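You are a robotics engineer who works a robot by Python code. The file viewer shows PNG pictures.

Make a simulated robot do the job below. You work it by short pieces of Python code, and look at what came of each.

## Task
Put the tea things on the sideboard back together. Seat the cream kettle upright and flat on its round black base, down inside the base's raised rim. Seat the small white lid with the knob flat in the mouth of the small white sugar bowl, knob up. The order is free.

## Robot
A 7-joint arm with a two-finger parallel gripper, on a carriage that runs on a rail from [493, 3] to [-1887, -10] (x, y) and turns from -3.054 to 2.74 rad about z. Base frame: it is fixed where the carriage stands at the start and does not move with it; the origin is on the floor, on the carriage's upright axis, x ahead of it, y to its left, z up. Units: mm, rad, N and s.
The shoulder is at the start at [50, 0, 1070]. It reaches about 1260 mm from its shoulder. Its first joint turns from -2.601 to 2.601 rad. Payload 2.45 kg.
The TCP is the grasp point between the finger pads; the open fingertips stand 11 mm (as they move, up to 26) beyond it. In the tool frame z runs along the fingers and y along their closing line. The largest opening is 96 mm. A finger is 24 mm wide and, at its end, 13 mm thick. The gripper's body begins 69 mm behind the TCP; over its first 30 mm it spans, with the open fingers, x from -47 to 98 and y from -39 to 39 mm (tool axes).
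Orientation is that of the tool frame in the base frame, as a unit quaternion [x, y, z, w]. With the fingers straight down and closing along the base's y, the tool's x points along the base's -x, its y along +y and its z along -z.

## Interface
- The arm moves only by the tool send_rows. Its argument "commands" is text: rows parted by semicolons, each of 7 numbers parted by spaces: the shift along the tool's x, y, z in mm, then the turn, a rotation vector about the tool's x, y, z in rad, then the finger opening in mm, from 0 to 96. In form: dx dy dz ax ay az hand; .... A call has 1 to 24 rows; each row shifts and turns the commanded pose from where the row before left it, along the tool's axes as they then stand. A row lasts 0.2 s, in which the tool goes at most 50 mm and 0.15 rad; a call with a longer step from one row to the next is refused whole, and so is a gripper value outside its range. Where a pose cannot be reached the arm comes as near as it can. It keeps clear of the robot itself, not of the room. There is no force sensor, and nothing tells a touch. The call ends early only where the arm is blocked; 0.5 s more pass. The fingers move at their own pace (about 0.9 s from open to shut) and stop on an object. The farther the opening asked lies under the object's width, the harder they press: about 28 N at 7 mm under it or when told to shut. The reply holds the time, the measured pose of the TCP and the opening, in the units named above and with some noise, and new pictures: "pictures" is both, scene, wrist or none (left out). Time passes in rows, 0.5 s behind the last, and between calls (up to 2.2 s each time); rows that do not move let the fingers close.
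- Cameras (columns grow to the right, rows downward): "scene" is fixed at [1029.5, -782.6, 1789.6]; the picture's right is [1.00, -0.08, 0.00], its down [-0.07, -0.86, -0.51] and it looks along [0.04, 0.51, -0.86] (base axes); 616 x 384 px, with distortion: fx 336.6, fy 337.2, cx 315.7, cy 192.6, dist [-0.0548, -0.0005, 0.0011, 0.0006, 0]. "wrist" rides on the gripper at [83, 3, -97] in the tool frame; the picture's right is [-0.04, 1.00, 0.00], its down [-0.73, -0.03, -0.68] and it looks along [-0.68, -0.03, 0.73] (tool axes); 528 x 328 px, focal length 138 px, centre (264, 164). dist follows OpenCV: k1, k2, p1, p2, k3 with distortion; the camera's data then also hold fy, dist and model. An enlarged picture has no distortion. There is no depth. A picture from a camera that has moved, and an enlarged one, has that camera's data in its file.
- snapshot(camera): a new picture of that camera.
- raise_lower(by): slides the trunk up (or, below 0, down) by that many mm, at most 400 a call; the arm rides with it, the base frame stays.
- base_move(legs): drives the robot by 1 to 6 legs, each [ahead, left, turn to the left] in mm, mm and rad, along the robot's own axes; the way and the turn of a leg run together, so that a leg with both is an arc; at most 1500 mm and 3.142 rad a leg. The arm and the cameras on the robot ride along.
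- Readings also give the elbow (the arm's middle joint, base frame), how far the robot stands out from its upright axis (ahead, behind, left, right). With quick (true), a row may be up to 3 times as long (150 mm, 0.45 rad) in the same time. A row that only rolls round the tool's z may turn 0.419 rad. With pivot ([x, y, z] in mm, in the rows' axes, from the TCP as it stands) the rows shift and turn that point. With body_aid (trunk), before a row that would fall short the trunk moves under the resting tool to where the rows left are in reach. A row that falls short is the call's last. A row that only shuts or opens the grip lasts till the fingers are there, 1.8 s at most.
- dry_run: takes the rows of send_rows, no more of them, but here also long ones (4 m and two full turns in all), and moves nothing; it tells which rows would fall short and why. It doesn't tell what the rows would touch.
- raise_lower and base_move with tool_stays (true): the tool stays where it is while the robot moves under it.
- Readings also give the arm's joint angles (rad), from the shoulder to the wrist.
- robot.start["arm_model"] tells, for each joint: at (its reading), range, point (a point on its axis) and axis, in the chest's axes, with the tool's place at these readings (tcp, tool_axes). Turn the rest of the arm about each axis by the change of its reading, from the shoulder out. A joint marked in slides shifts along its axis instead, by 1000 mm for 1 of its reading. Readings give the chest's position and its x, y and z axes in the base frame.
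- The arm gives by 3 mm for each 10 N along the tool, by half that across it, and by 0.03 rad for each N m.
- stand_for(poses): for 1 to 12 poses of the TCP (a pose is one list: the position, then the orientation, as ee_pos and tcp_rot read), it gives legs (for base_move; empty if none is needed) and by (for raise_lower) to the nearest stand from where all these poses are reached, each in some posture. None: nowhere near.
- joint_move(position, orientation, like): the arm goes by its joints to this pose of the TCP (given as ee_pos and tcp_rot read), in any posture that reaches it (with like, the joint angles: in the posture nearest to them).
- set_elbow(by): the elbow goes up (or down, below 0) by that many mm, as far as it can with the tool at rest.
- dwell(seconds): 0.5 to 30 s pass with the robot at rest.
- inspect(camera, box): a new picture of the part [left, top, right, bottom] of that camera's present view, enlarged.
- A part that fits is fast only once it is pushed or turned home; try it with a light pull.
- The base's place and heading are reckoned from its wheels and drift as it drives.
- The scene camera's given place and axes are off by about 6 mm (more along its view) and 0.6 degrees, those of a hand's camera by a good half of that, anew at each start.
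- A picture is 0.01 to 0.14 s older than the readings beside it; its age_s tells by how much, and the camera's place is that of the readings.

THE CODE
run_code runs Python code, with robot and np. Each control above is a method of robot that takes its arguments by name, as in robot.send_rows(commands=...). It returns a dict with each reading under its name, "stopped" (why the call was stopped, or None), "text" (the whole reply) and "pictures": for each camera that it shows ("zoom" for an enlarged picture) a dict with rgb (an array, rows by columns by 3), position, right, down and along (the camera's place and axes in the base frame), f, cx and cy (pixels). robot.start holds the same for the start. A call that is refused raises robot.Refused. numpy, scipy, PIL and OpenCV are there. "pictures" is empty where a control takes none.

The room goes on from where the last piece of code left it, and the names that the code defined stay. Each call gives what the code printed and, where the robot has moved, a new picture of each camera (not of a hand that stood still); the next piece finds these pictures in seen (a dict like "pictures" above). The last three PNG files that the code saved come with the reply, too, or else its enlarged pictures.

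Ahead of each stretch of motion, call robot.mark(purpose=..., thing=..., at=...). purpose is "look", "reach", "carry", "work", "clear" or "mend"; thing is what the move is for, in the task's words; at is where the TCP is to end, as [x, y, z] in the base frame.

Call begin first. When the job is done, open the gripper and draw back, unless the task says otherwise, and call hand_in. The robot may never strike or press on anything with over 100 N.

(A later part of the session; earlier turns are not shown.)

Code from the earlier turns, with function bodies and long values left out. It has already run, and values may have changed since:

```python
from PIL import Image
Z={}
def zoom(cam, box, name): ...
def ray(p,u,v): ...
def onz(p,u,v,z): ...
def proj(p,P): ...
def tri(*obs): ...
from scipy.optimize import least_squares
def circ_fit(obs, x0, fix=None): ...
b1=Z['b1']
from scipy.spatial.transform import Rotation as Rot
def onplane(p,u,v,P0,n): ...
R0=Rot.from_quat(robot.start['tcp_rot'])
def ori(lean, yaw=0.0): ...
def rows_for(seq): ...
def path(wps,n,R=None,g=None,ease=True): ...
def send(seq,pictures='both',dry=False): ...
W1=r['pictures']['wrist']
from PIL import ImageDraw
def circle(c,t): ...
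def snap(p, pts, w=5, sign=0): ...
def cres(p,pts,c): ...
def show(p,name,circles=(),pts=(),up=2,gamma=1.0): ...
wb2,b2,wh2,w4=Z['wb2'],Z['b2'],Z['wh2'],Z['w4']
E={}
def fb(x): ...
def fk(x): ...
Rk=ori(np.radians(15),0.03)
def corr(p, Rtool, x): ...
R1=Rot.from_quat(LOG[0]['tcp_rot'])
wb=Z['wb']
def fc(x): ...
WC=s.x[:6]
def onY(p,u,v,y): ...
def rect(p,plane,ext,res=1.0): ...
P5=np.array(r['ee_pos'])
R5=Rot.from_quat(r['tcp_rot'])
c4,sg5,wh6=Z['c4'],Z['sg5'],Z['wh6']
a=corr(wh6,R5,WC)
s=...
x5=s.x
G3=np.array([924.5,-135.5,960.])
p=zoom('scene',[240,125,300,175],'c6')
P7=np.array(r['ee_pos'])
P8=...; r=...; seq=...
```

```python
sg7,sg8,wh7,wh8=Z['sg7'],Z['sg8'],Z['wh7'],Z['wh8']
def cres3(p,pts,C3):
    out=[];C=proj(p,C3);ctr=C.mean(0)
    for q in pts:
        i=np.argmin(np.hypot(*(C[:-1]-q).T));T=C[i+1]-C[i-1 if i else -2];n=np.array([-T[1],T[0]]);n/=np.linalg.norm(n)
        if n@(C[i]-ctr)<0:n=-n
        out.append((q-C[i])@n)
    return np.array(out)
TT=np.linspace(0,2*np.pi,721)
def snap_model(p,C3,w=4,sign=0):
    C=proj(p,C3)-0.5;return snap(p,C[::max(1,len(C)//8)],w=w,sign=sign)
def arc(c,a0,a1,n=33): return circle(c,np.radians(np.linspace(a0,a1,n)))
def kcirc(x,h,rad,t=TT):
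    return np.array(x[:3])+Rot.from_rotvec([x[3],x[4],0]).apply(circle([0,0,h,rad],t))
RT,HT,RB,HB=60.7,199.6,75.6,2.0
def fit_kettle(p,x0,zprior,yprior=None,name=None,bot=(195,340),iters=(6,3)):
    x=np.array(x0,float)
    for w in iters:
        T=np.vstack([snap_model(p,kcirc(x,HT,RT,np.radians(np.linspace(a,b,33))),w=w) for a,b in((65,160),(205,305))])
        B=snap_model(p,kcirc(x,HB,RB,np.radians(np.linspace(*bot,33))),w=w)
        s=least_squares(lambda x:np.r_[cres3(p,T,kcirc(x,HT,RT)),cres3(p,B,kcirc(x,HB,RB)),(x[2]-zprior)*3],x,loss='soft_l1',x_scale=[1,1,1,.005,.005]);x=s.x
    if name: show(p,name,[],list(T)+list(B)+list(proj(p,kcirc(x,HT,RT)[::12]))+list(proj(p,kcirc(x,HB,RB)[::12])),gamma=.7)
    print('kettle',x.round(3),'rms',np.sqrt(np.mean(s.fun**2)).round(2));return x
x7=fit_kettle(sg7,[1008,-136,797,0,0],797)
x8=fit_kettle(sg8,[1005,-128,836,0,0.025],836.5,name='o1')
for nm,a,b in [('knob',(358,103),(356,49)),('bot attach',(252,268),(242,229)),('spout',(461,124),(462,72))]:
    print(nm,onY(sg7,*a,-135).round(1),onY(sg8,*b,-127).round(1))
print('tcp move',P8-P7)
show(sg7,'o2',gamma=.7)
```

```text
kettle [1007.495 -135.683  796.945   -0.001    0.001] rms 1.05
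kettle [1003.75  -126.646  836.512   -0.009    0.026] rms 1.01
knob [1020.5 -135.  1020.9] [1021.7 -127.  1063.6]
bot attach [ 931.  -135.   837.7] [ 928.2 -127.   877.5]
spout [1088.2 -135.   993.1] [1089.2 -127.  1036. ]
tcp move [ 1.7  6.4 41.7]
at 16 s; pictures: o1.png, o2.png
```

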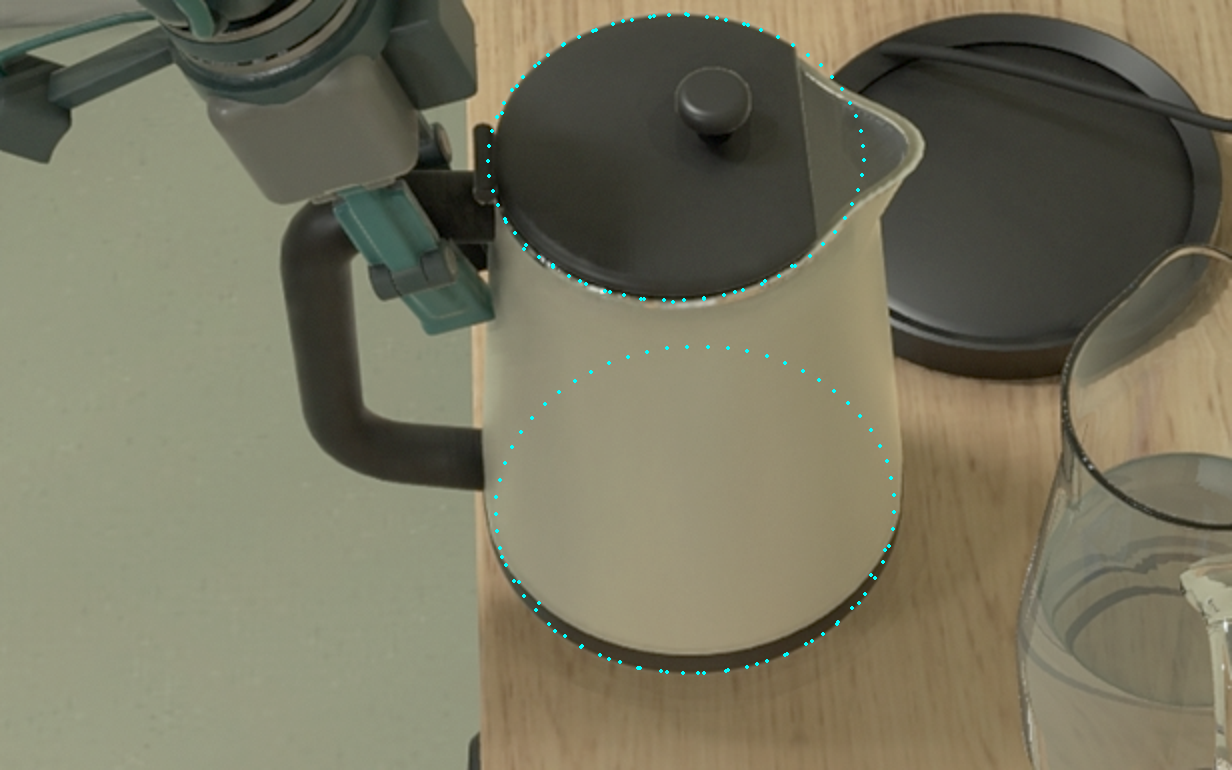

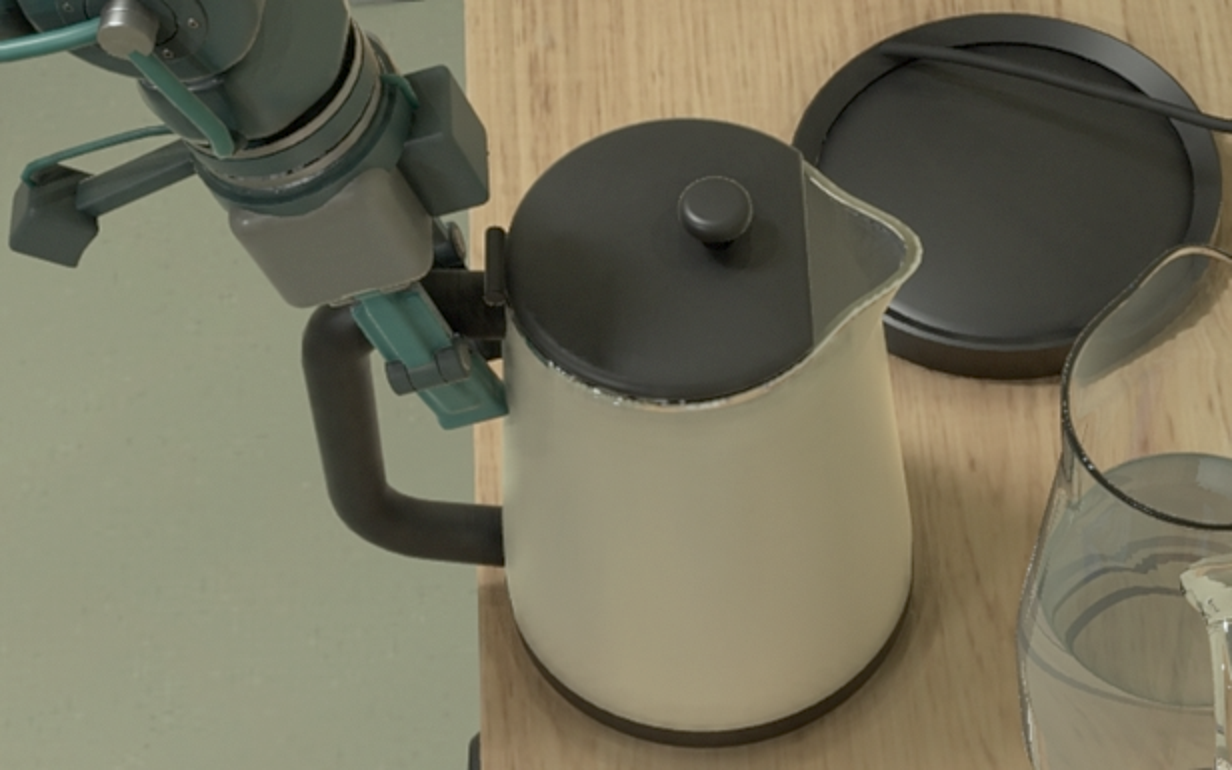

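```python
Rk2=Rot.from_rotvec([0.006,-0.026,0])*Rk
H=np.array([1055.5,40.0,993.])
seq=path([[975,-45,1006],[1040,25,1003],H],11,R=Rk2,g=0)
r=send(seq)
W9=r['pictures']['wrist'];S9=r['pictures']['scene'];P9=np.array(r['ee_pos']);R9=Rot.from_quat(r['tcp_rot'])
sg9=zoom('scene',[265,65,395,165],'sg9')
wh9=zoom('wrist',[194,50,334,150],'wh9');show(wh9,'wh9',gamma=.6)
x9=fit_kettle(sg9,[1138.5,42.8,829,0,0],P9[2]-161.1,name='o1',bot=(190,275))
```

```text
stopped None t 18.2 pos [1055.6, 39.1, 994.7] err [ 0.1 -0.9  1.7] rot err [-0.002 -0.001 -0.007] open 23.2 joints [-0.04, 1.712, 0.246, 0.246, 0.0, -1.422, 0.016]
sg9 (385, 616, 3) {'position': array([1029.5, -782.6, 1789.6]), 'right': array([ 0.997, -0.076,  0.   ]), 'down': array([-0.066, -0.858, -0.51 ]), 'along': array([ 0.039,  0.509, -0.86 ]), 'f': 1278.3, 'cx': 252.9, 'cy': 489.7, 'age_s': 0.082}
wh9 (328, 528, 3) {'position': array([ 950.1,   39.7, 1064.8]), 'right': array([0.014, 1.   , 0.015]), 'down': array([ 0.513, -0.02 ,  0.858]), 'along': array([ 0.858, -0.005, -0.513]), 'f': 453.2, 'cx': 264.0, 'cy': 373.9, 'age_s': 0.034}
kettle [1138.898   38.26   833.674   -0.037   -0.013] rms 1.24
at 18 s; pictures: scene, wrist, sg9.png, wh9.png, o1.png
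```

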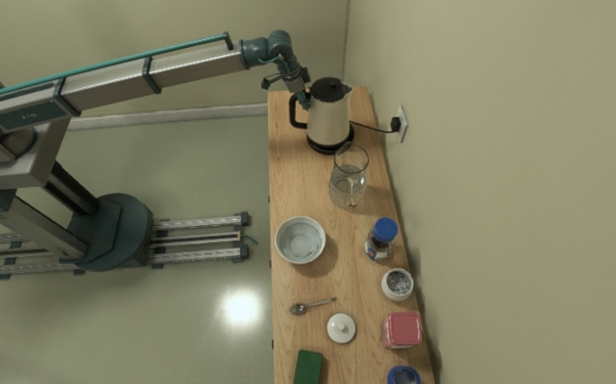

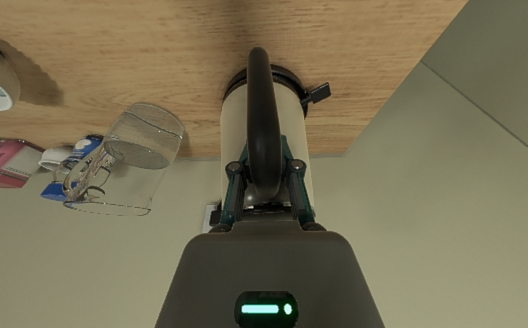

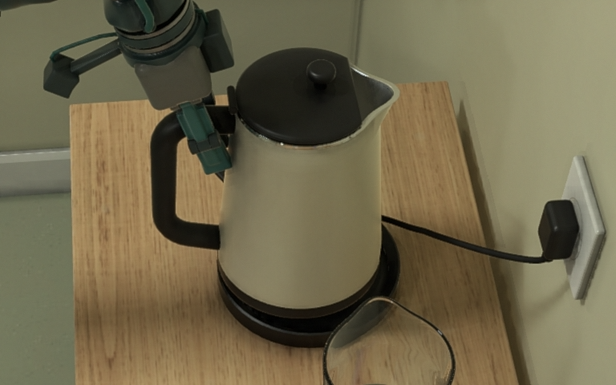

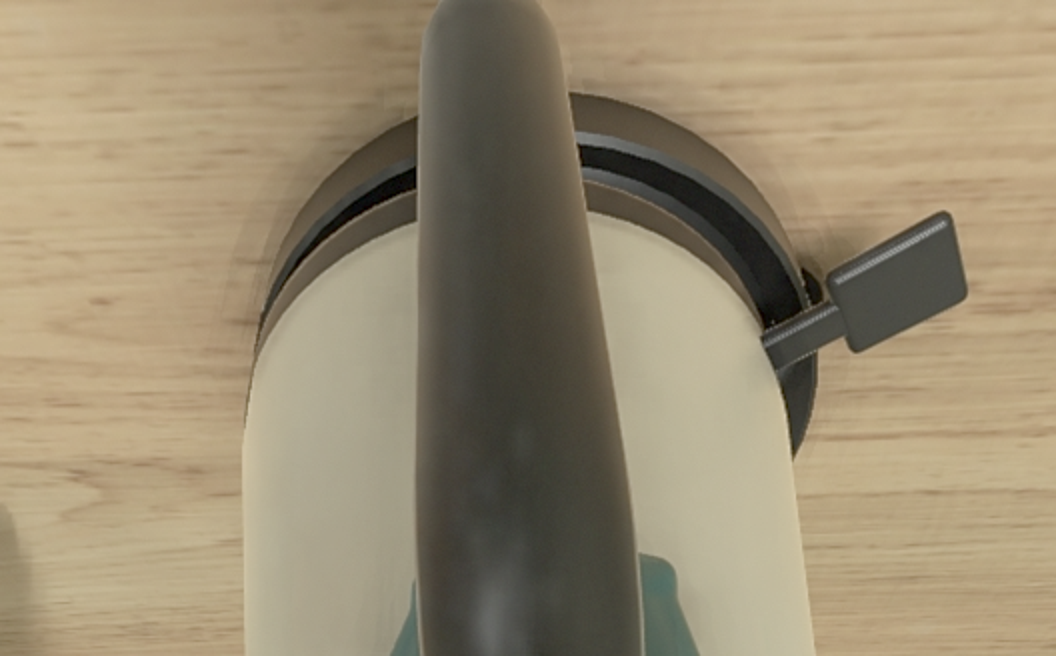

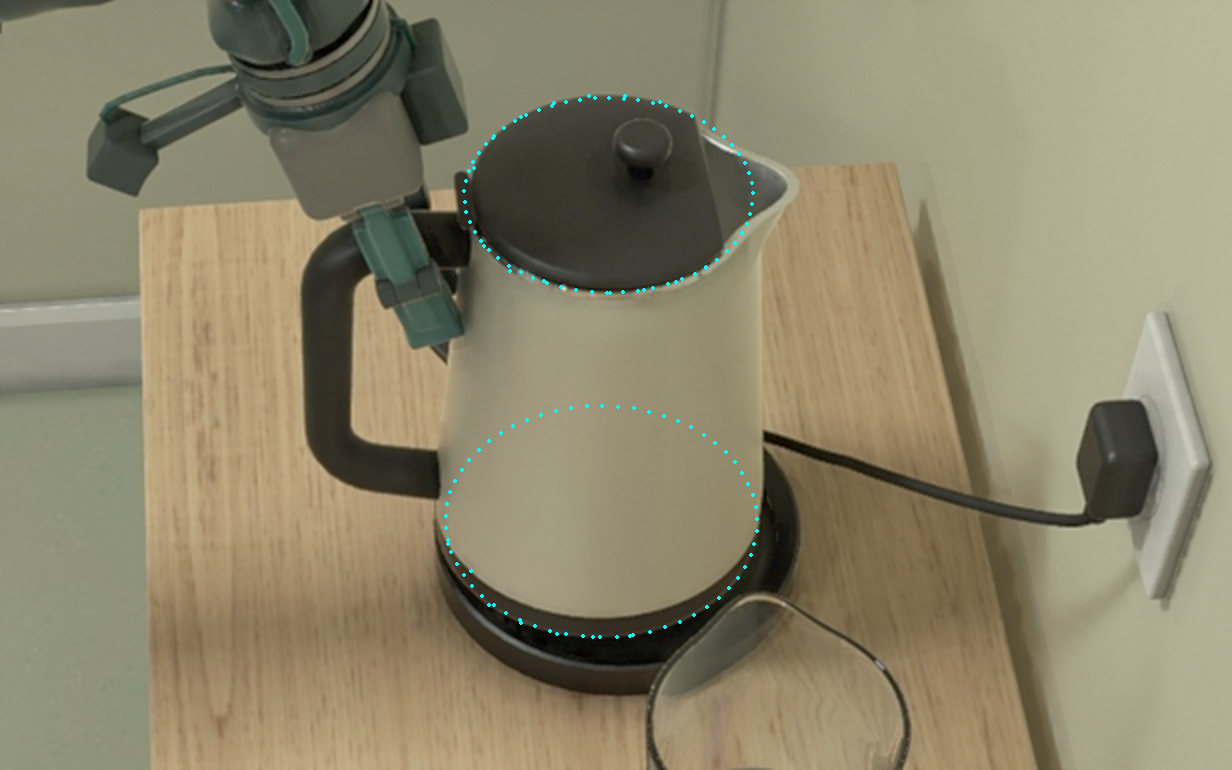

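```python
sb9=zoom('scene',[298,110,362,158],'sb9')
wb9=zoom('wrist',[214,56,314,120],'wb9')
show(sb9,'o1',[[1138.5,42.8,818.7,90.6],[1138.5,42.8,797,89.7],[1138.5,42.8,835.6,75.6]],gamma=.5)
show(corr(wb9,R9,WC),'o2',[[1136,39,818.7,90.6],[1136,39,797,89.7],[1136,39,835.6,75.6]],gamma=.5)
```

```text
sb9 (385, 616, 3) {'position': array([1029.5, -782.6, 1789.6]), 'right': array([ 0.997, -0.076,  0.   ]), 'down': array([-0.066, -0.858, -0.51 ]), 'along': array([ 0.039,  0.509, -0.86 ]), 'f': 2681.0, 'cx': 193.6, 'cy': 660.3, 'age_s': 0.082}
wb9 (328, 528, 3) {'position': array([ 950.1,   39.7, 1064.8]), 'right': array([0.014, 1.   , 0.015]), 'down': array([ 0.513, -0.02 ,  0.858]), 'along': array([ 0.858, -0.005, -0.513]), 'f': 708.1, 'cx': 264.0, 'cy': 553.5, 'age_s': 0.034}
at 18 s; pictures: wb9.png, o1.png, o2.png
```

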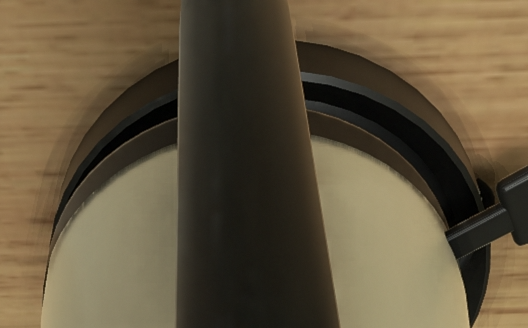

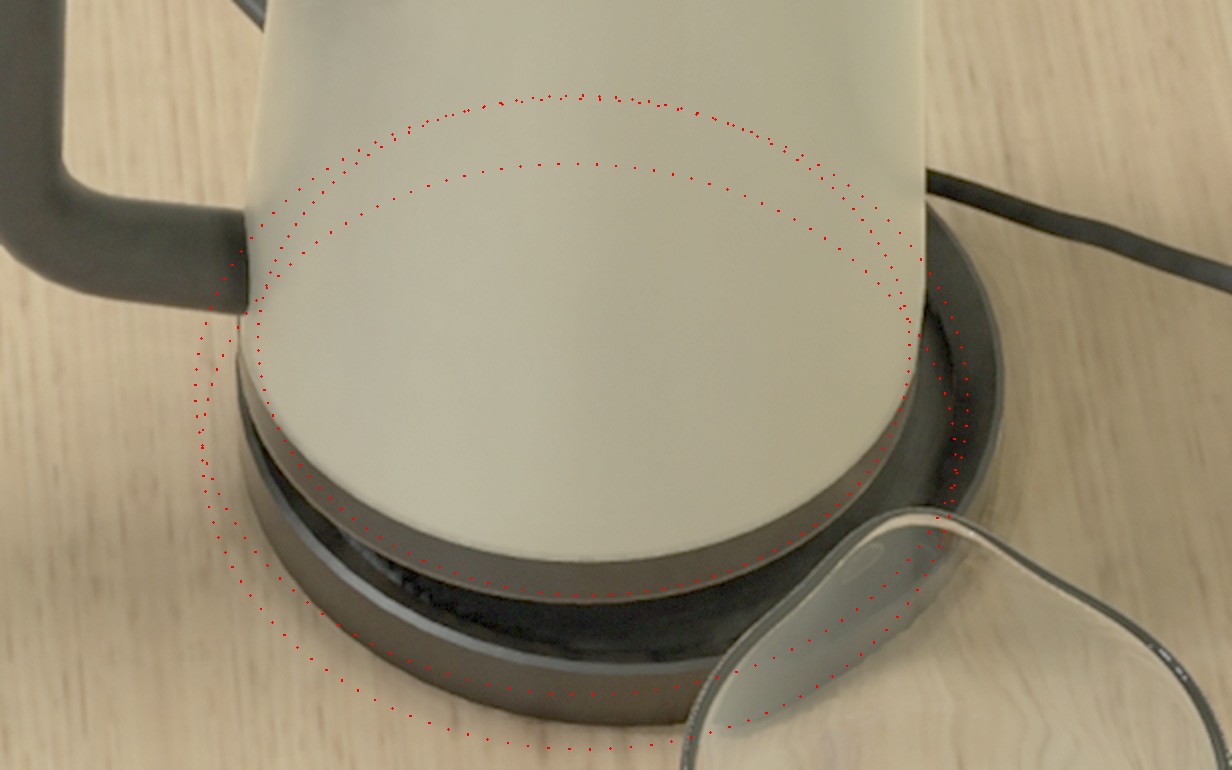

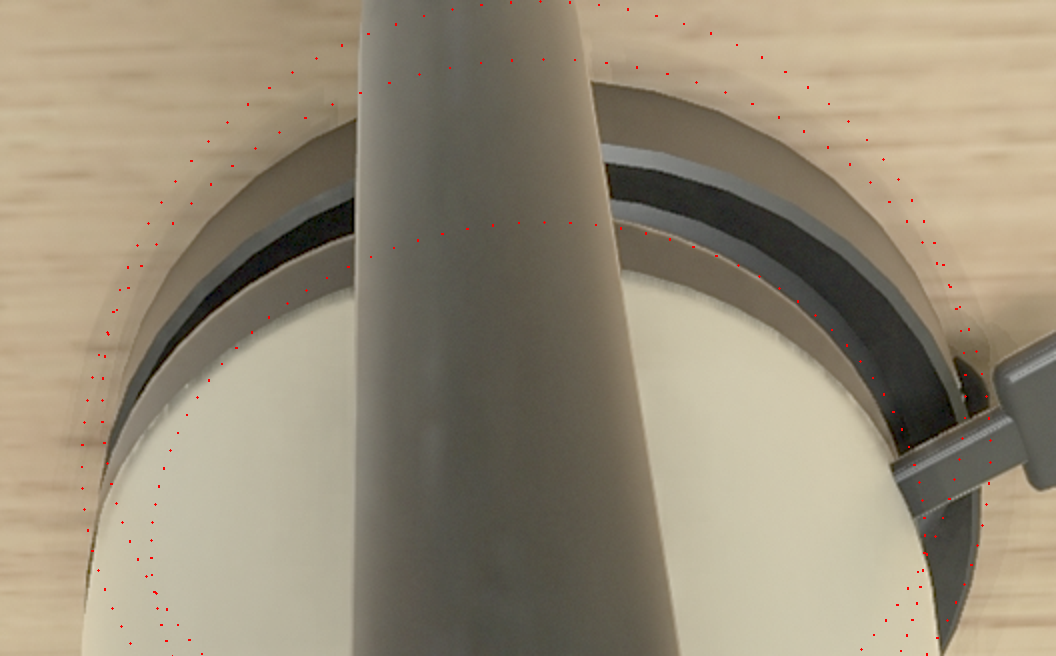

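```python
p=zoom('wrist',[270,66,340,126],'cd1');show(p,'cd1',gamma=.5)
p=zoom('scene',[335,100,410,150],'cd2');show(p,'cd2',gamma=.6)
p=zoom('wrist',[180,140,350,245],'cd3');show(p,'cd3',gamma=.6)
```

```text
cd1 (328, 528, 3) {'position': array([ 950.1,   39.7, 1064.8]), 'right': array([0.014, 1.   , 0.015]), 'down': array([ 0.513, -0.02 ,  0.858]), 'along': array([ 0.858, -0.005, -0.513]), 'f': 755.3, 'cx': 39.9, 'cy': 535.7, 'age_s': 0.034}
cd2 (385, 616, 3) {'position': array([1029.5, -782.6, 1789.6]), 'right': array([ 0.997, -0.076,  0.   ]), 'down': array([-0.066, -0.858, -0.51 ]), 'along': array([ 0.039,  0.509, -0.86 ]), 'f': 2556.5, 'cx': -126.6, 'cy': 708.7, 'age_s': 0.082}
cd3 (328, 528, 3) {'position': array([ 950.1,   39.7, 1064.8]), 'right': array([0.014, 1.   , 0.015]), 'down': array([ 0.513, -0.02 ,  0.858]), 'along': array([ 0.858, -0.005, -0.513]), 'f': 429.1, 'cx': 260.9, 'cy': 75.5, 'age_s': 0.034}
at 18 s; pictures: cd1.png, cd2.png, cd3.png
```

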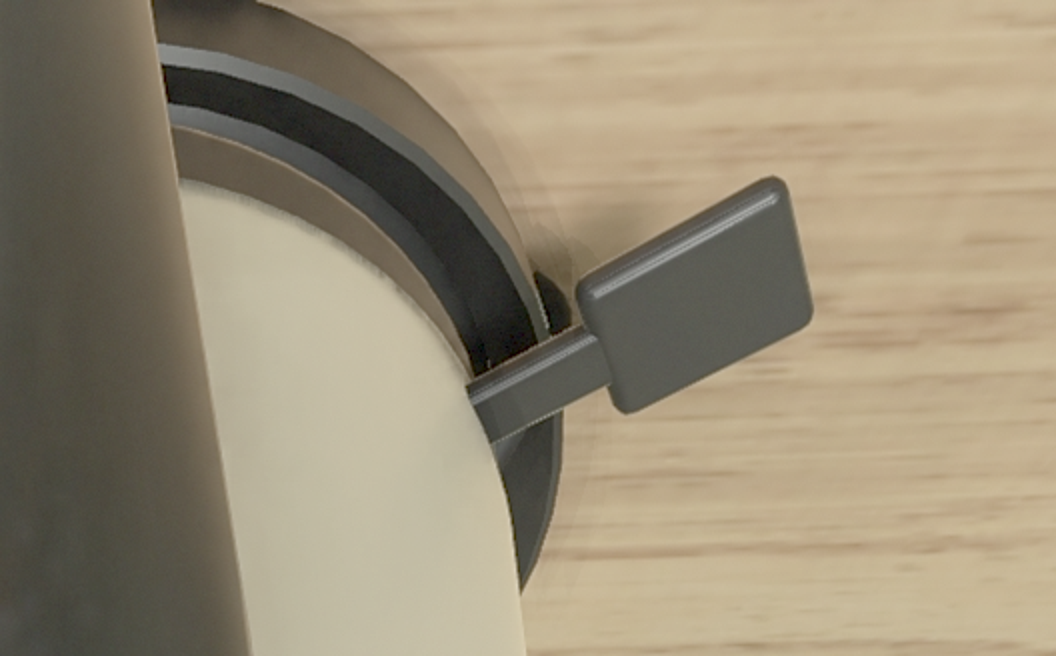

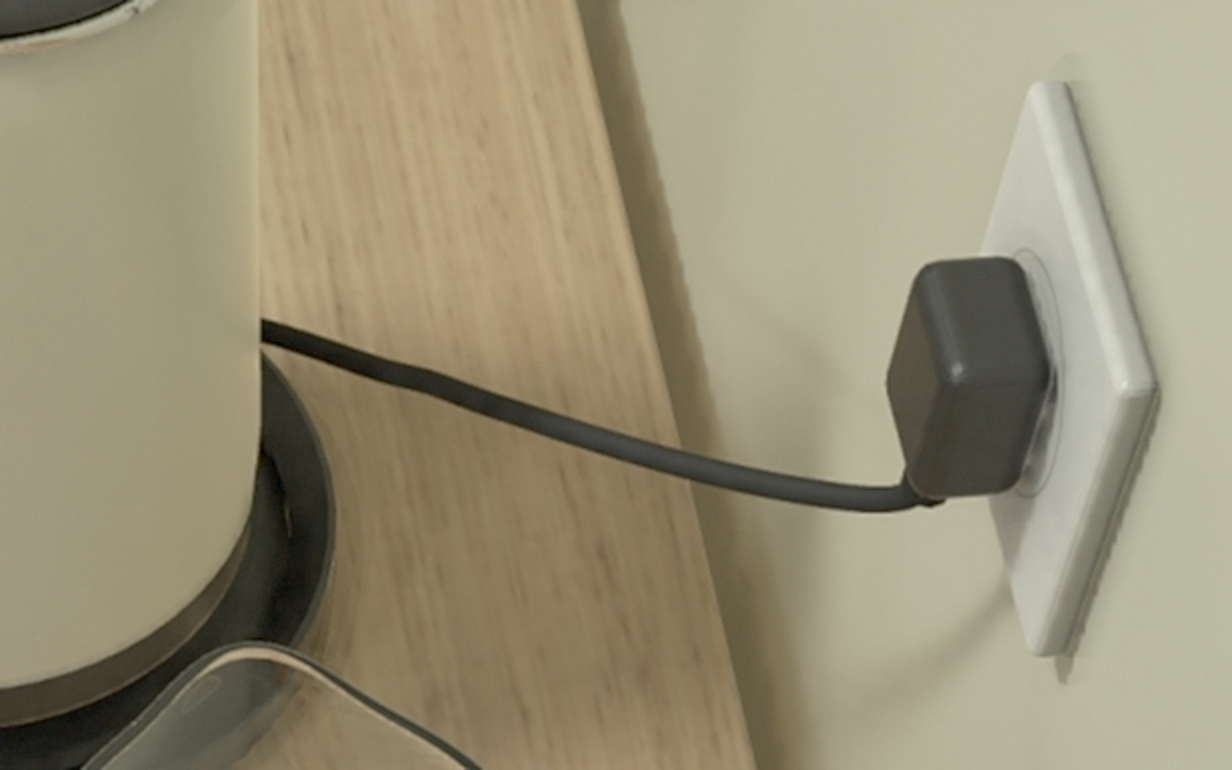

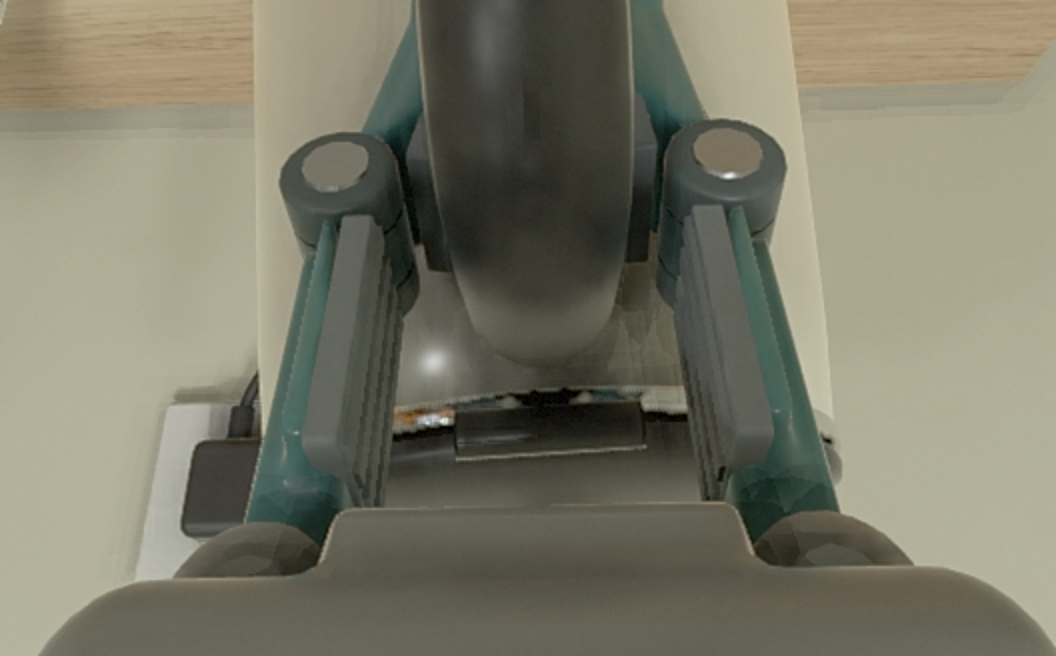

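```python
def bcirc(x,h,rad,t=TT): return kcirc(x,h,rad,t)
a9=corr(wb9,R9,WC)
Eb={}
Eb['s_bot']=snap(sb9,[(128,240),(150,288),(190,328),(240,352),(300,362),(335,361)],w=4)
Eb['s_top']=np.vstack([snap(sb9,[(466,106),(490,145),(501,190),(496,225)],w=3),snap(sb9,[(140,252),(165,286),(215,321),(290,337),(345,334)],w=3,sign=0)])
Eb['w_bot']=np.vstack([snap(wb9,[(72,160),(110,104),(172,62)],w=4),snap(wb9,[(302,42),(360,55),(420,95),(462,155)],w=4)])
Eb['w_top']=np.vstack([snap(wb9,[(85,157),(120,122),(172,93)],w=3),snap(wb9,[(306,73),(370,88),(440,140),(470,185)],w=3),snap(wb9,[(490,255),(487,290),(475,320)],w=3)])
def fb(x):
    so=np.r_[x[5],x[6],0,0,0]
    return np.r_[cres3(sb9,Eb['s_bot'],bcirc(x[:5]+so,0,89.7)),cres3(sb9,Eb['s_top'],bcirc(x[:5]+so,21.7,90.6)),cres3(a9,Eb['w_bot'],bcirc(x,0,89.7)),cres3(a9,Eb['w_top'],bcirc(x,21.7,90.6)),(x[5]-2.5)/1,(x[6]-3)/1]
s=least_squares(fb,[1146,42,800,0,0,2.5,3],loss='soft_l1',x_scale=[1,1,1,.01,.01,1,1]);print(s.x,s.fun.round(1));xb9=s.x
so=np.r_[xb9[5],xb9[6],0,0,0]
show(sb9,'o1',[],list(Eb['s_bot'])+list(Eb['s_top'])+list(proj(sb9,bcirc(xb9[:5]+so,0,89.7)[::16]))+list(proj(sb9,bcirc(xb9[:5]+so,21.7,90.6)[::16])),gamma=.5)
show(a9,'o2',[],list(Eb['w_bot'])+list(Eb['w_top'])+list(proj(a9,bcirc(xb9,0,89.7)[::16]))+list(proj(a9,bcirc(xb9,21.7,90.6)[::16])),gamma=.5)
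# base at first, in the corrected wrist frame
a1=corr(wb2,R1,WC)
s=least_squares(lambda x:np.r_[cres(a1,E['bt_w1'],[x[0],x[1],818.7,x[2]]),cres(a1,E['bb_w1'],[x[0],x[1],797,x[3]])],[1138,40,90,90]);print('first',s.x)
```

```text
[1145.723   39.475  798.962    0.004    0.011    1.927    7.208] [-8.1 -2.7 -0.9 -0.2  0.  -0.2  0.   0.1 -0.3 -0.1 -0.3 -0.3  0.   0.
 -0.6 -0.3 -0.7 -0.5  0.5  0.6  0.5  0.4 -0.1 -0.3 -0.6 -0.8 -0.9 -4.5
  0.3  0.5  0.9  0.9  1.7  2.2  2.3  1.9  1.2  0.5  0.5  0.4  0.2 -3.5
 -3.9  1.5  0.8  0.9  0.5  0.5  0.1  0.5 -0.2  0.3 -0.3 -0.2  0.1  0.2
  0.1  0.5  0.1  1.   0.6  1.2  0.8  1.5  1.3  1.5 -6.6 -1.1 -0.6 -1.
 -0.4 -2.1 -3.2 -4.1  0.1  0.2  0.1  0.1  0.2 -0.1  0.4 -0.1  0.3 -0.2
 -6.7 -7.3 -6.6 -6.7 -0.2 -0.3 -0.3 -0.3 -0.6  4.2]
first [1136.797   36.221   90.91    89.599]
at 18 s; pictures: o1.png, o2.png
```

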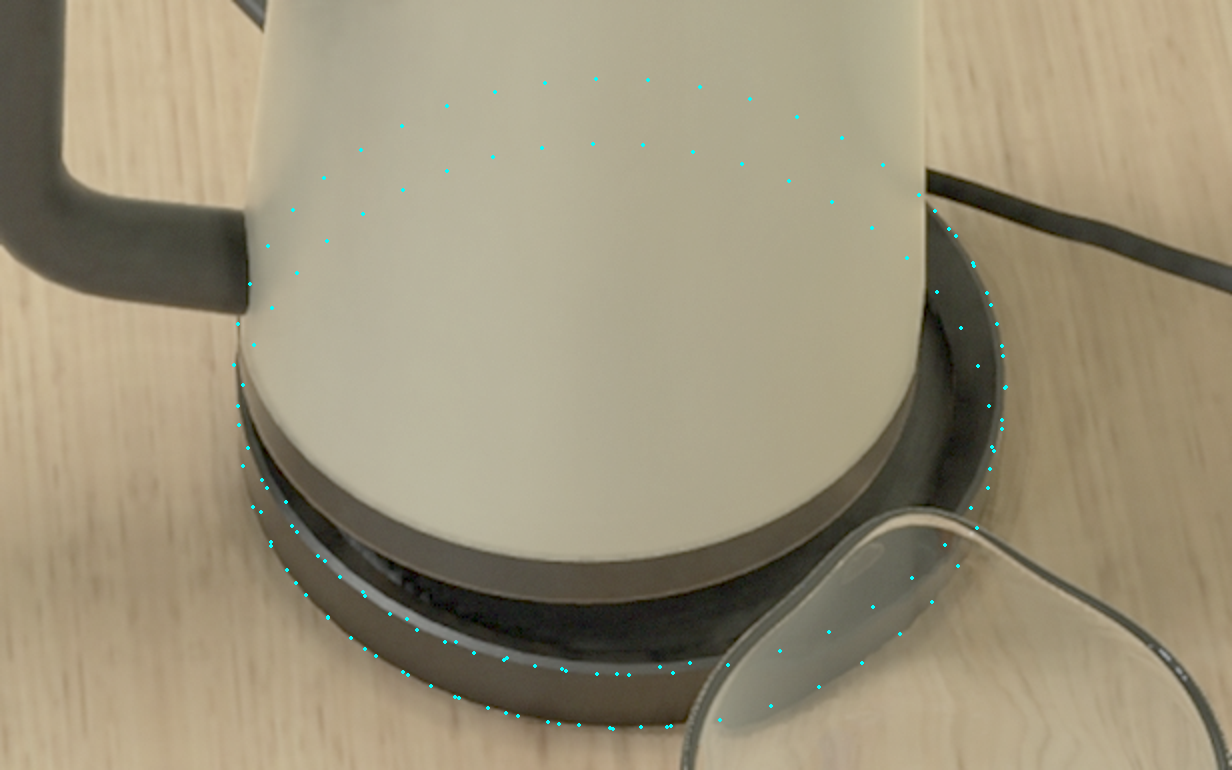

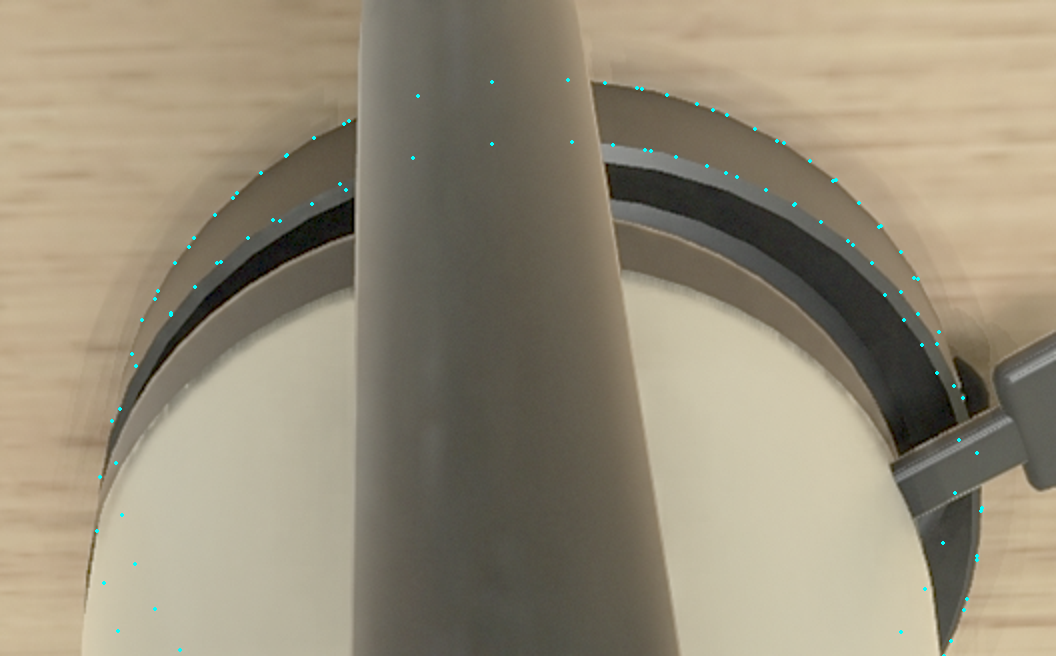

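```python
cd1,cd2=Z['cd1'],Z['cd2']
Ek={}
Ek['s']=snap(sb9,[(130,215),(160,257),(215,289),(290,301),(360,290),(410,262)],w=3)
Ek['w']=np.vstack([snap(wb9,[(62,218),(85,180),(125,143),(172,120)],w=3),snap(wb9,[(312,110),(360,127),(410,165),(440,213)],w=3)])
so=np.r_[xb9[5],xb9[6],0,0,0]
s=least_squares(lambda x:np.r_[cres3(sb9,Ek['s'],kcirc(x[:5]+so,HB,x[5])),cres3(a9,Ek['w'],kcirc(x,HB,x[5])),(x[3]+0.03)/.01,(x[4])/.01],[1137,34,833,-.03,0,76],loss='soft_l1',x_scale=[1,1,1,.01,.01,1]);print('foot',s.x,np.sqrt(np.mean(s.fun**2)));xk9=s.x
print('grommet before',onz(a1,421,103,805),'now',onz(corr(cd1,R9,WC),275,148,805))
pts=[(450,249),(400,243),(300,217),(200,187),(131,165)]
plug=np.array([1332,-84,0.])
for az in (120,124,128,132,136,140):
    d=np.array([np.cos(np.radians(az)),np.sin(np.radians(az)),0]);n=np.cross(d,[0,0,1])
    Q=np.array([onplane(cd2,u,v,plug,n) for u,v in pts]);sl=(Q[-1]-Q[-3]);sl/=np.linalg.norm(sl[:2])
    print(az,Q.round().tolist(),'slope',sl[2].round(2),'miss from axis',abs((np.r_[xk9[:2]+so[:2],0]-plug)@n).round())
print('length before',sum(np.linalg.norm(np.diff(np.array([[1088,122,805],[1094,116,820],[1146,74,847],[1202,28,869],[1255,-16,892],[1303,-55,925],[1329,-77,949]]),axis=0),axis=1)))
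```

```text
foot [1135.224   32.616  836.765   -0.023   -0.002   78.826] 0.501704893552507
grommet before [1088.218  113.896  805.   ] now [1107.523  123.575  805.   ]
120 [[1330.0, -80.0, 953.0], [1316.0, -57.0, 932.0], [1286.0, -5.0, 893.0], [1253.0, 54.0, 852.0], [1227.0, 98.0, 822.0]] slope -0.6 miss from axis 107.0
124 [[1329.0, -80.0, 954.0], [1315.0, -59.0, 935.0], [1284.0, -12.0, 902.0], [1249.0, 39.0, 868.0], [1223.0, 78.0, 843.0]] slope -0.54 miss from axis 92.0
128 [[1329.0, -80.0, 954.0], [1314.0, -61.0, 937.0], [1281.0, -19.0, 910.0], [1245.0, 27.0, 882.0], [1219.0, 61.0, 862.0]] slope -0.47 miss from axis 77.0
132 [[1329.0, -81.0, 955.0], [1313.0, -63.0, 940.0], [1279.0, -25.0, 917.0], [1242.0, 16.0, 895.0], [1215.0, 45.0, 879.0]] slope -0.4 miss from axis 62.0
136 [[1329.0, -81.0, 955.0], [1313.0, -65.0, 942.0], [1277.0, -31.0, 924.0], [1240.0, 5.0, 906.0], [1212.0, 32.0, 894.0]] slope -0.32 miss from axis 46.0
140 [[1329.0, -81.0, 955.0], [1312.0, -67.0, 944.0], [1276.0, -37.0, 930.0], [1237.0, -4.0, 917.0], [1209.0, 19.0, 908.0]] slope -0.25 miss from axis 30.0
length before 349.44786671228235
at 18 s; pictures: none, as the robot has not moved
```

```python
awb=corr(wb,R1,WC);aW1=corr(W1,R1,WC)
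g0=onz(a1,421,100,806);pl=tri((Z['b1'],572,192),(corr(Z['w1'],R0,WC),234,259),(corr(Z['cd3'],R9,WC),121,205));print(g0,pl)
pl=pl[0];d=pl-g0;d[2]=0;d/=np.linalg.norm(d);n=np.cross(d,[0,0,1])
print('wrist')
for p,uv in [(a1,(424,112)),(a1,(417,127)),(a1,(400,152)),(a1,(360,203)),(a1,(310,268)),(a1,(262,324)),(awb,(235,272)),(awb,(192,325))]:
    Q=onplane(p,*uv,g0,n);print(round((Q-g0)@d),Q.round())
print('scene')
for p,uv in [(b2,(185,80)),(b2,(240,87)),(b2,(320,106)),(b2,(400,126)),(b2,(480,149)),(b2,(560,166)),(b1,(400,185)),(b1,(460,193)),(b1,(520,196)),(b1,(560,194))]:
    Q=onplane(p,*uv,g0+[2,6,0],n);print(round((Q-g0-[2,6,0])@d),Q.round())
im=Image.fromarray((255*(wb2['rgb']/255.)**.45).astype('uint8')).crop((350,70,460,190)).resize((880,960),Image.BICUBIC);im.save('o1.png')
im=Image.fromarray((255*(b2['rgb']/255.)**.45).astype('uint8')).crop((130,30,330,150)).resize((1200,720),Image.BICUBIC);im.save('o2.png')
im=Image.fromarray((255*(Z['wh7']['rgb']/255.)**.45).astype('uint8')).crop((330,170,470,300)).resize((980,910),Image.BICUBIC);im.save('o3.png')
```

```text
[1085.345  113.523  806.   ] (array([1329.3,  -93.3,  967.8]), [0.8, 2.4, 2.8])
wrist
-1 [1085.  114.  815.]
5 [1089.  110.  821.]
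17 [1099.  102.  828.]
47 [1121.   83.  840.]
86 [1151.   58.  857.]
125 [1180.   33.  870.]
165 [1211.    7.  885.]
233 [1263.  -37.  910.]
scene
9 [1094.  114.  822.]
41 [1119.   93.  838.]
86 [1153.   64.  854.]
130 [1186.   36.  869.]
171 [1218.    9.  881.]
211 [1248.  -17.  896.]
218 [1254.  -22.  899.]
256 [1283.  -46.  918.]
292 [1310.  -69.  939.]
314 [1327.  -83.  956.]
at 18 s; pictures: o1.png, o2.png, o3.png
```

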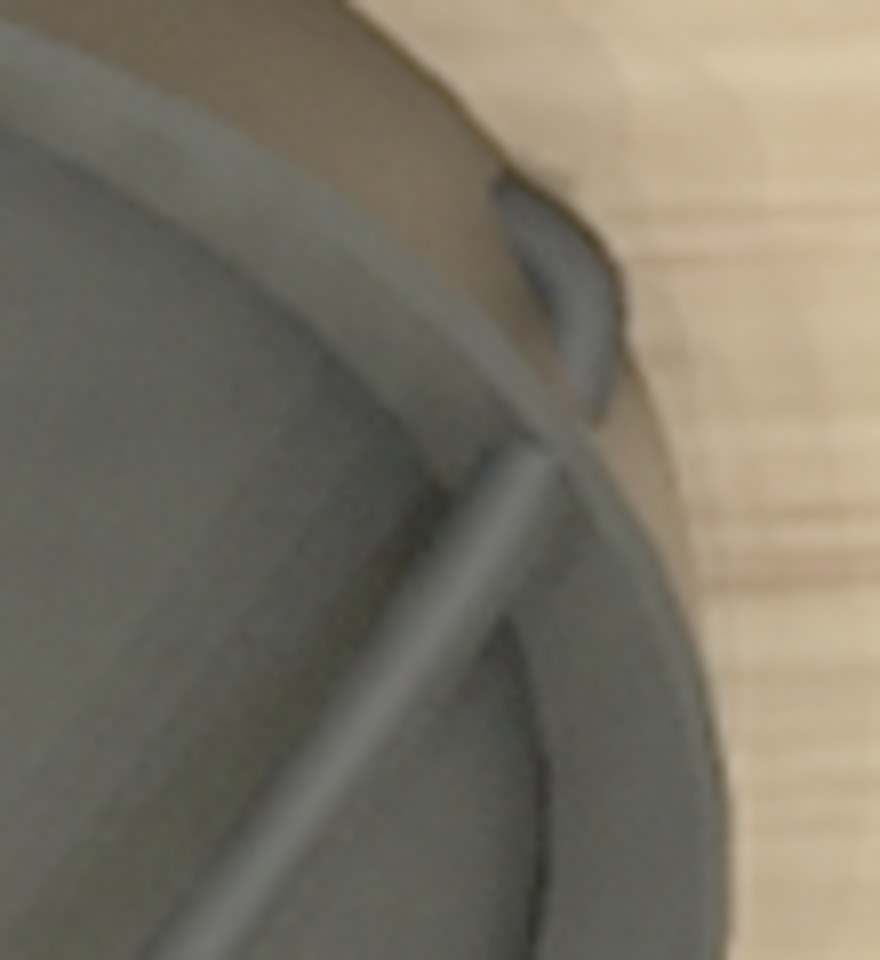

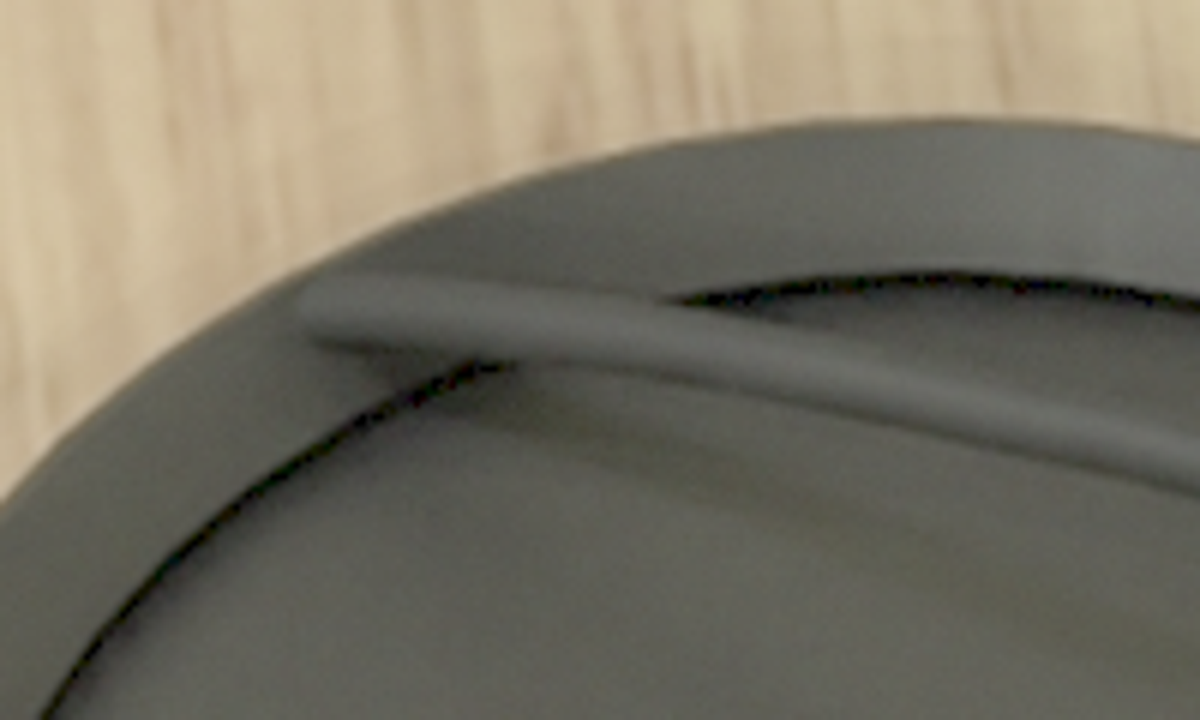

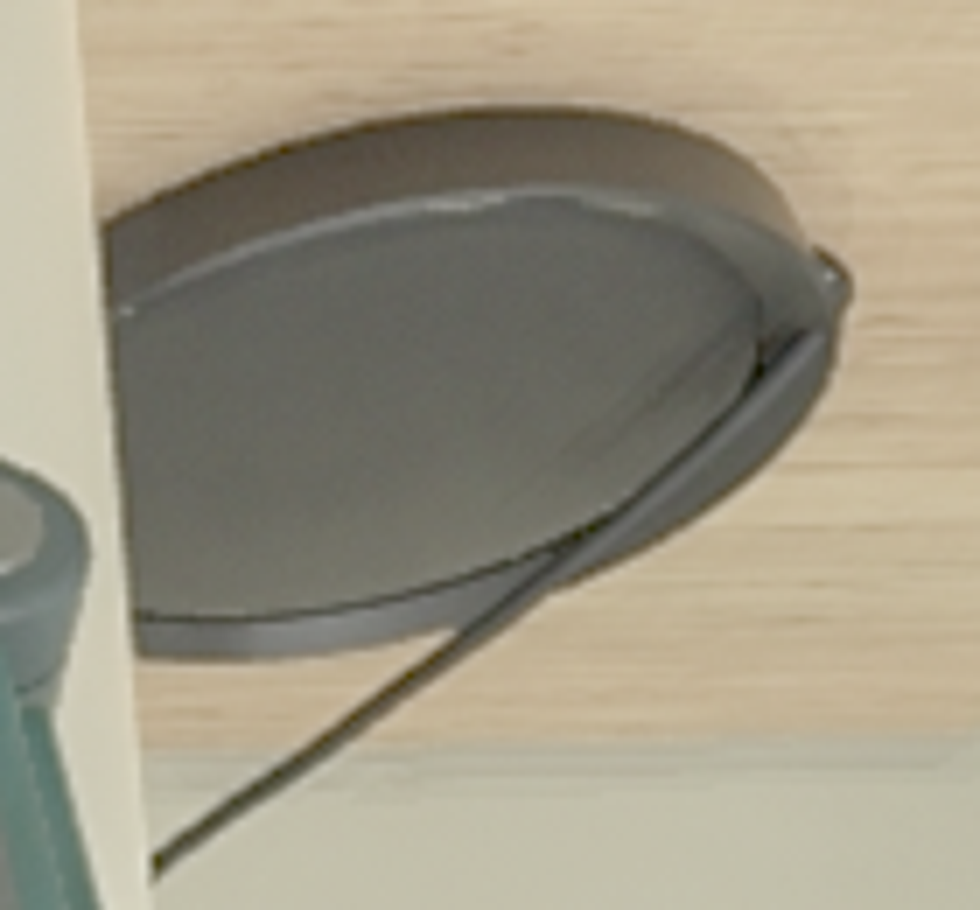

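```python
p=zoom('wrist',[292,92,324,124],'cd4');a=corr(p,R9,WC)
g=(255*(p['rgb']/255.)**.45).astype('uint8');im=Image.fromarray(g).resize((1056,656),Image.BICUBIC);im.save('o1.png')
d=ImageDraw.Draw(im)
A=np.array([1111,122.5,819.])
for col,path3 in (('red',[A,[1125,118,827],[1140,114.5,833],[1160,110,838],[1180,101,842]]),('yellow',[A,[1125,116,825],[1140,110,829],[1160,102,831],[1180,94,833]]),('cyan',[A,[1125,112,825],[1140,102,829],[1160,90,831]])):
    q=proj(a,np.array(path3,float))*2;d.line([tuple(x) for x in q],fill=col,width=1)
im.save('o2.png')
```

```text
cd4 (328, 528, 3) {'position': array([ 950.1,   39.7, 1064.8]), 'right': array([0.014, 1.   , 0.015]), 'down': array([ 0.513, -0.02 ,  0.858]), 'along': array([ 0.858, -0.005, -0.513]), 'f': 1416.3, 'cx': -187.0, 'cy': 738.0, 'age_s': 0.034}
at 18 s; pictures: cd4.png, o1.png, o2.png
```

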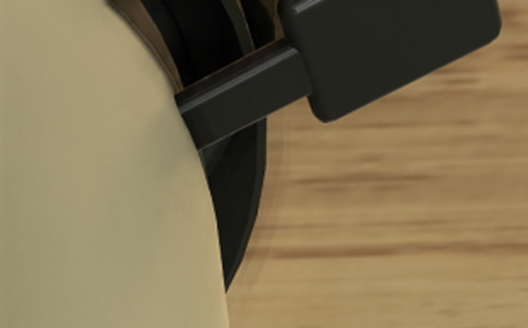

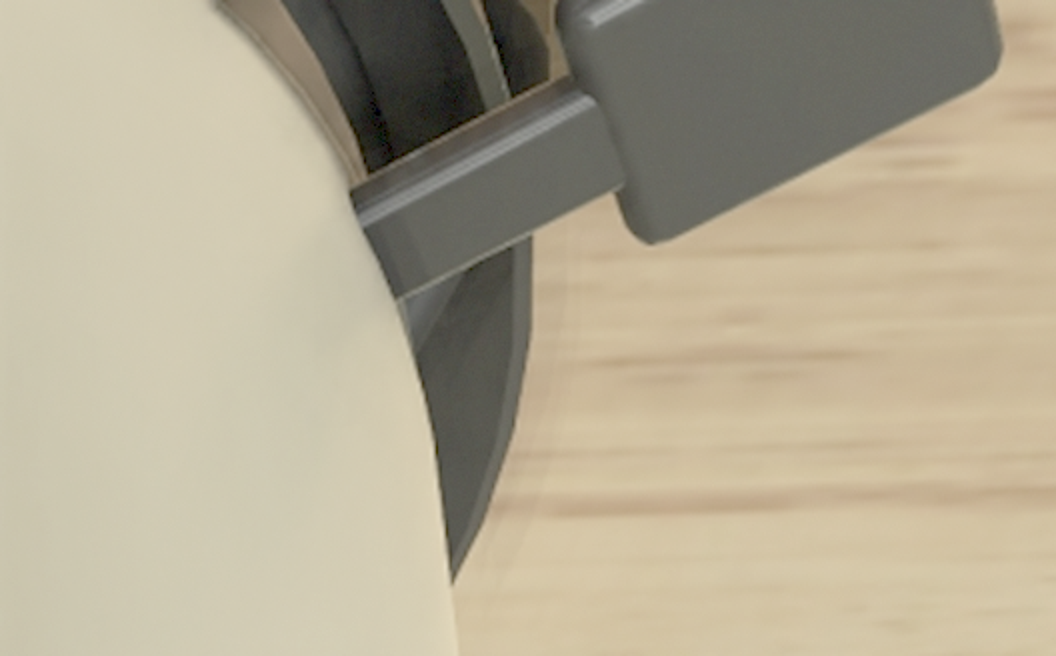

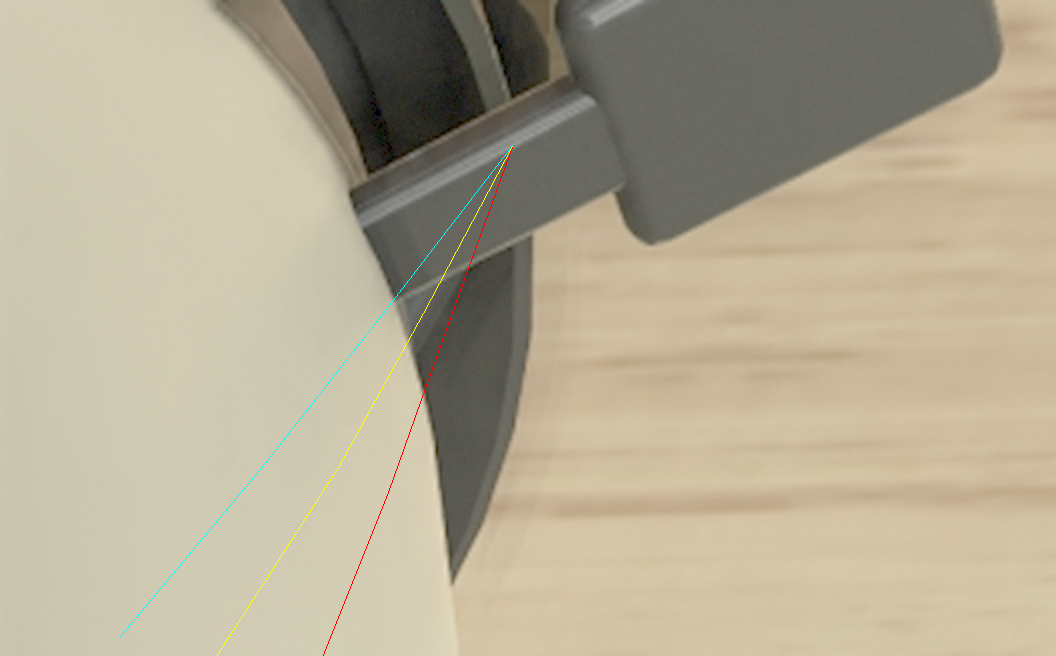

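```python
H2=np.array([1022,7.0,984.])
robot.mark(purpose='mend',thing='cream kettle',at=H2.tolist())
seq=path([[1036,21,993],[1025,10,990.5],H2],7,g=0)
r=send(seq)
W10=r['pictures']['wrist'];S10=r['pictures']['scene'];P10=np.array(r['ee_pos']);R10=Rot.from_quat(r['tcp_rot'])
p=zoom('scene',[285,100,385,165],'sb10');show(p,'sb10',gamma=.5)
p=zoom('wrist',[214,56,344,146],'wb10');show(p,'wb10',gamma=.5)
p=zoom('wrist',[285,80,345,140],'cd10');show(p,'cd10',gamma=.45)
```

```text
stopped None t 20.1 pos [1022.8, 7.9, 984.4] err [0.8 0.9 0.4] rot err [0.002 0.003 0.003] open 23.6 joints [-0.003, 1.705, 0.23, 0.23, 0.016, -1.421, -0.026]
sb10 (385, 616, 3) {'position': array([1029.5, -782.6, 1789.6]), 'right': array([ 0.997, -0.076,  0.   ]), 'down': array([-0.066, -0.858, -0.51 ]), 'along': array([ 0.039,  0.509, -0.86 ]), 'f': 1977.4, 'cx': 193.6, 'cy': 547.1, 'age_s': 0.053}
wb10 (328, 528, 3) {'position': array([ 917. ,    6.7, 1053.7]), 'right': array([0.007, 1.   , 0.02 ]), 'down': array([ 0.515, -0.021,  0.857]), 'along': array([ 0.857,  0.004, -0.515]), 'f': 503.6, 'cx': 209.3, 'cy': 393.6, 'age_s': 0.038}
cd10 (328, 528, 3) {'position': array([ 917. ,    6.7, 1053.7]), 'right': array([0.007, 1.   , 0.02 ]), 'down': array([ 0.515, -0.021,  0.857]), 'along': array([ 0.857,  0.004, -0.515]), 'f': 755.3, 'cx': -14.8, 'cy': 459.2, 'age_s': 0.038}
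at 20 s; pictures: scene, wrist, sb10.png, wb10.png, cd10.png
```

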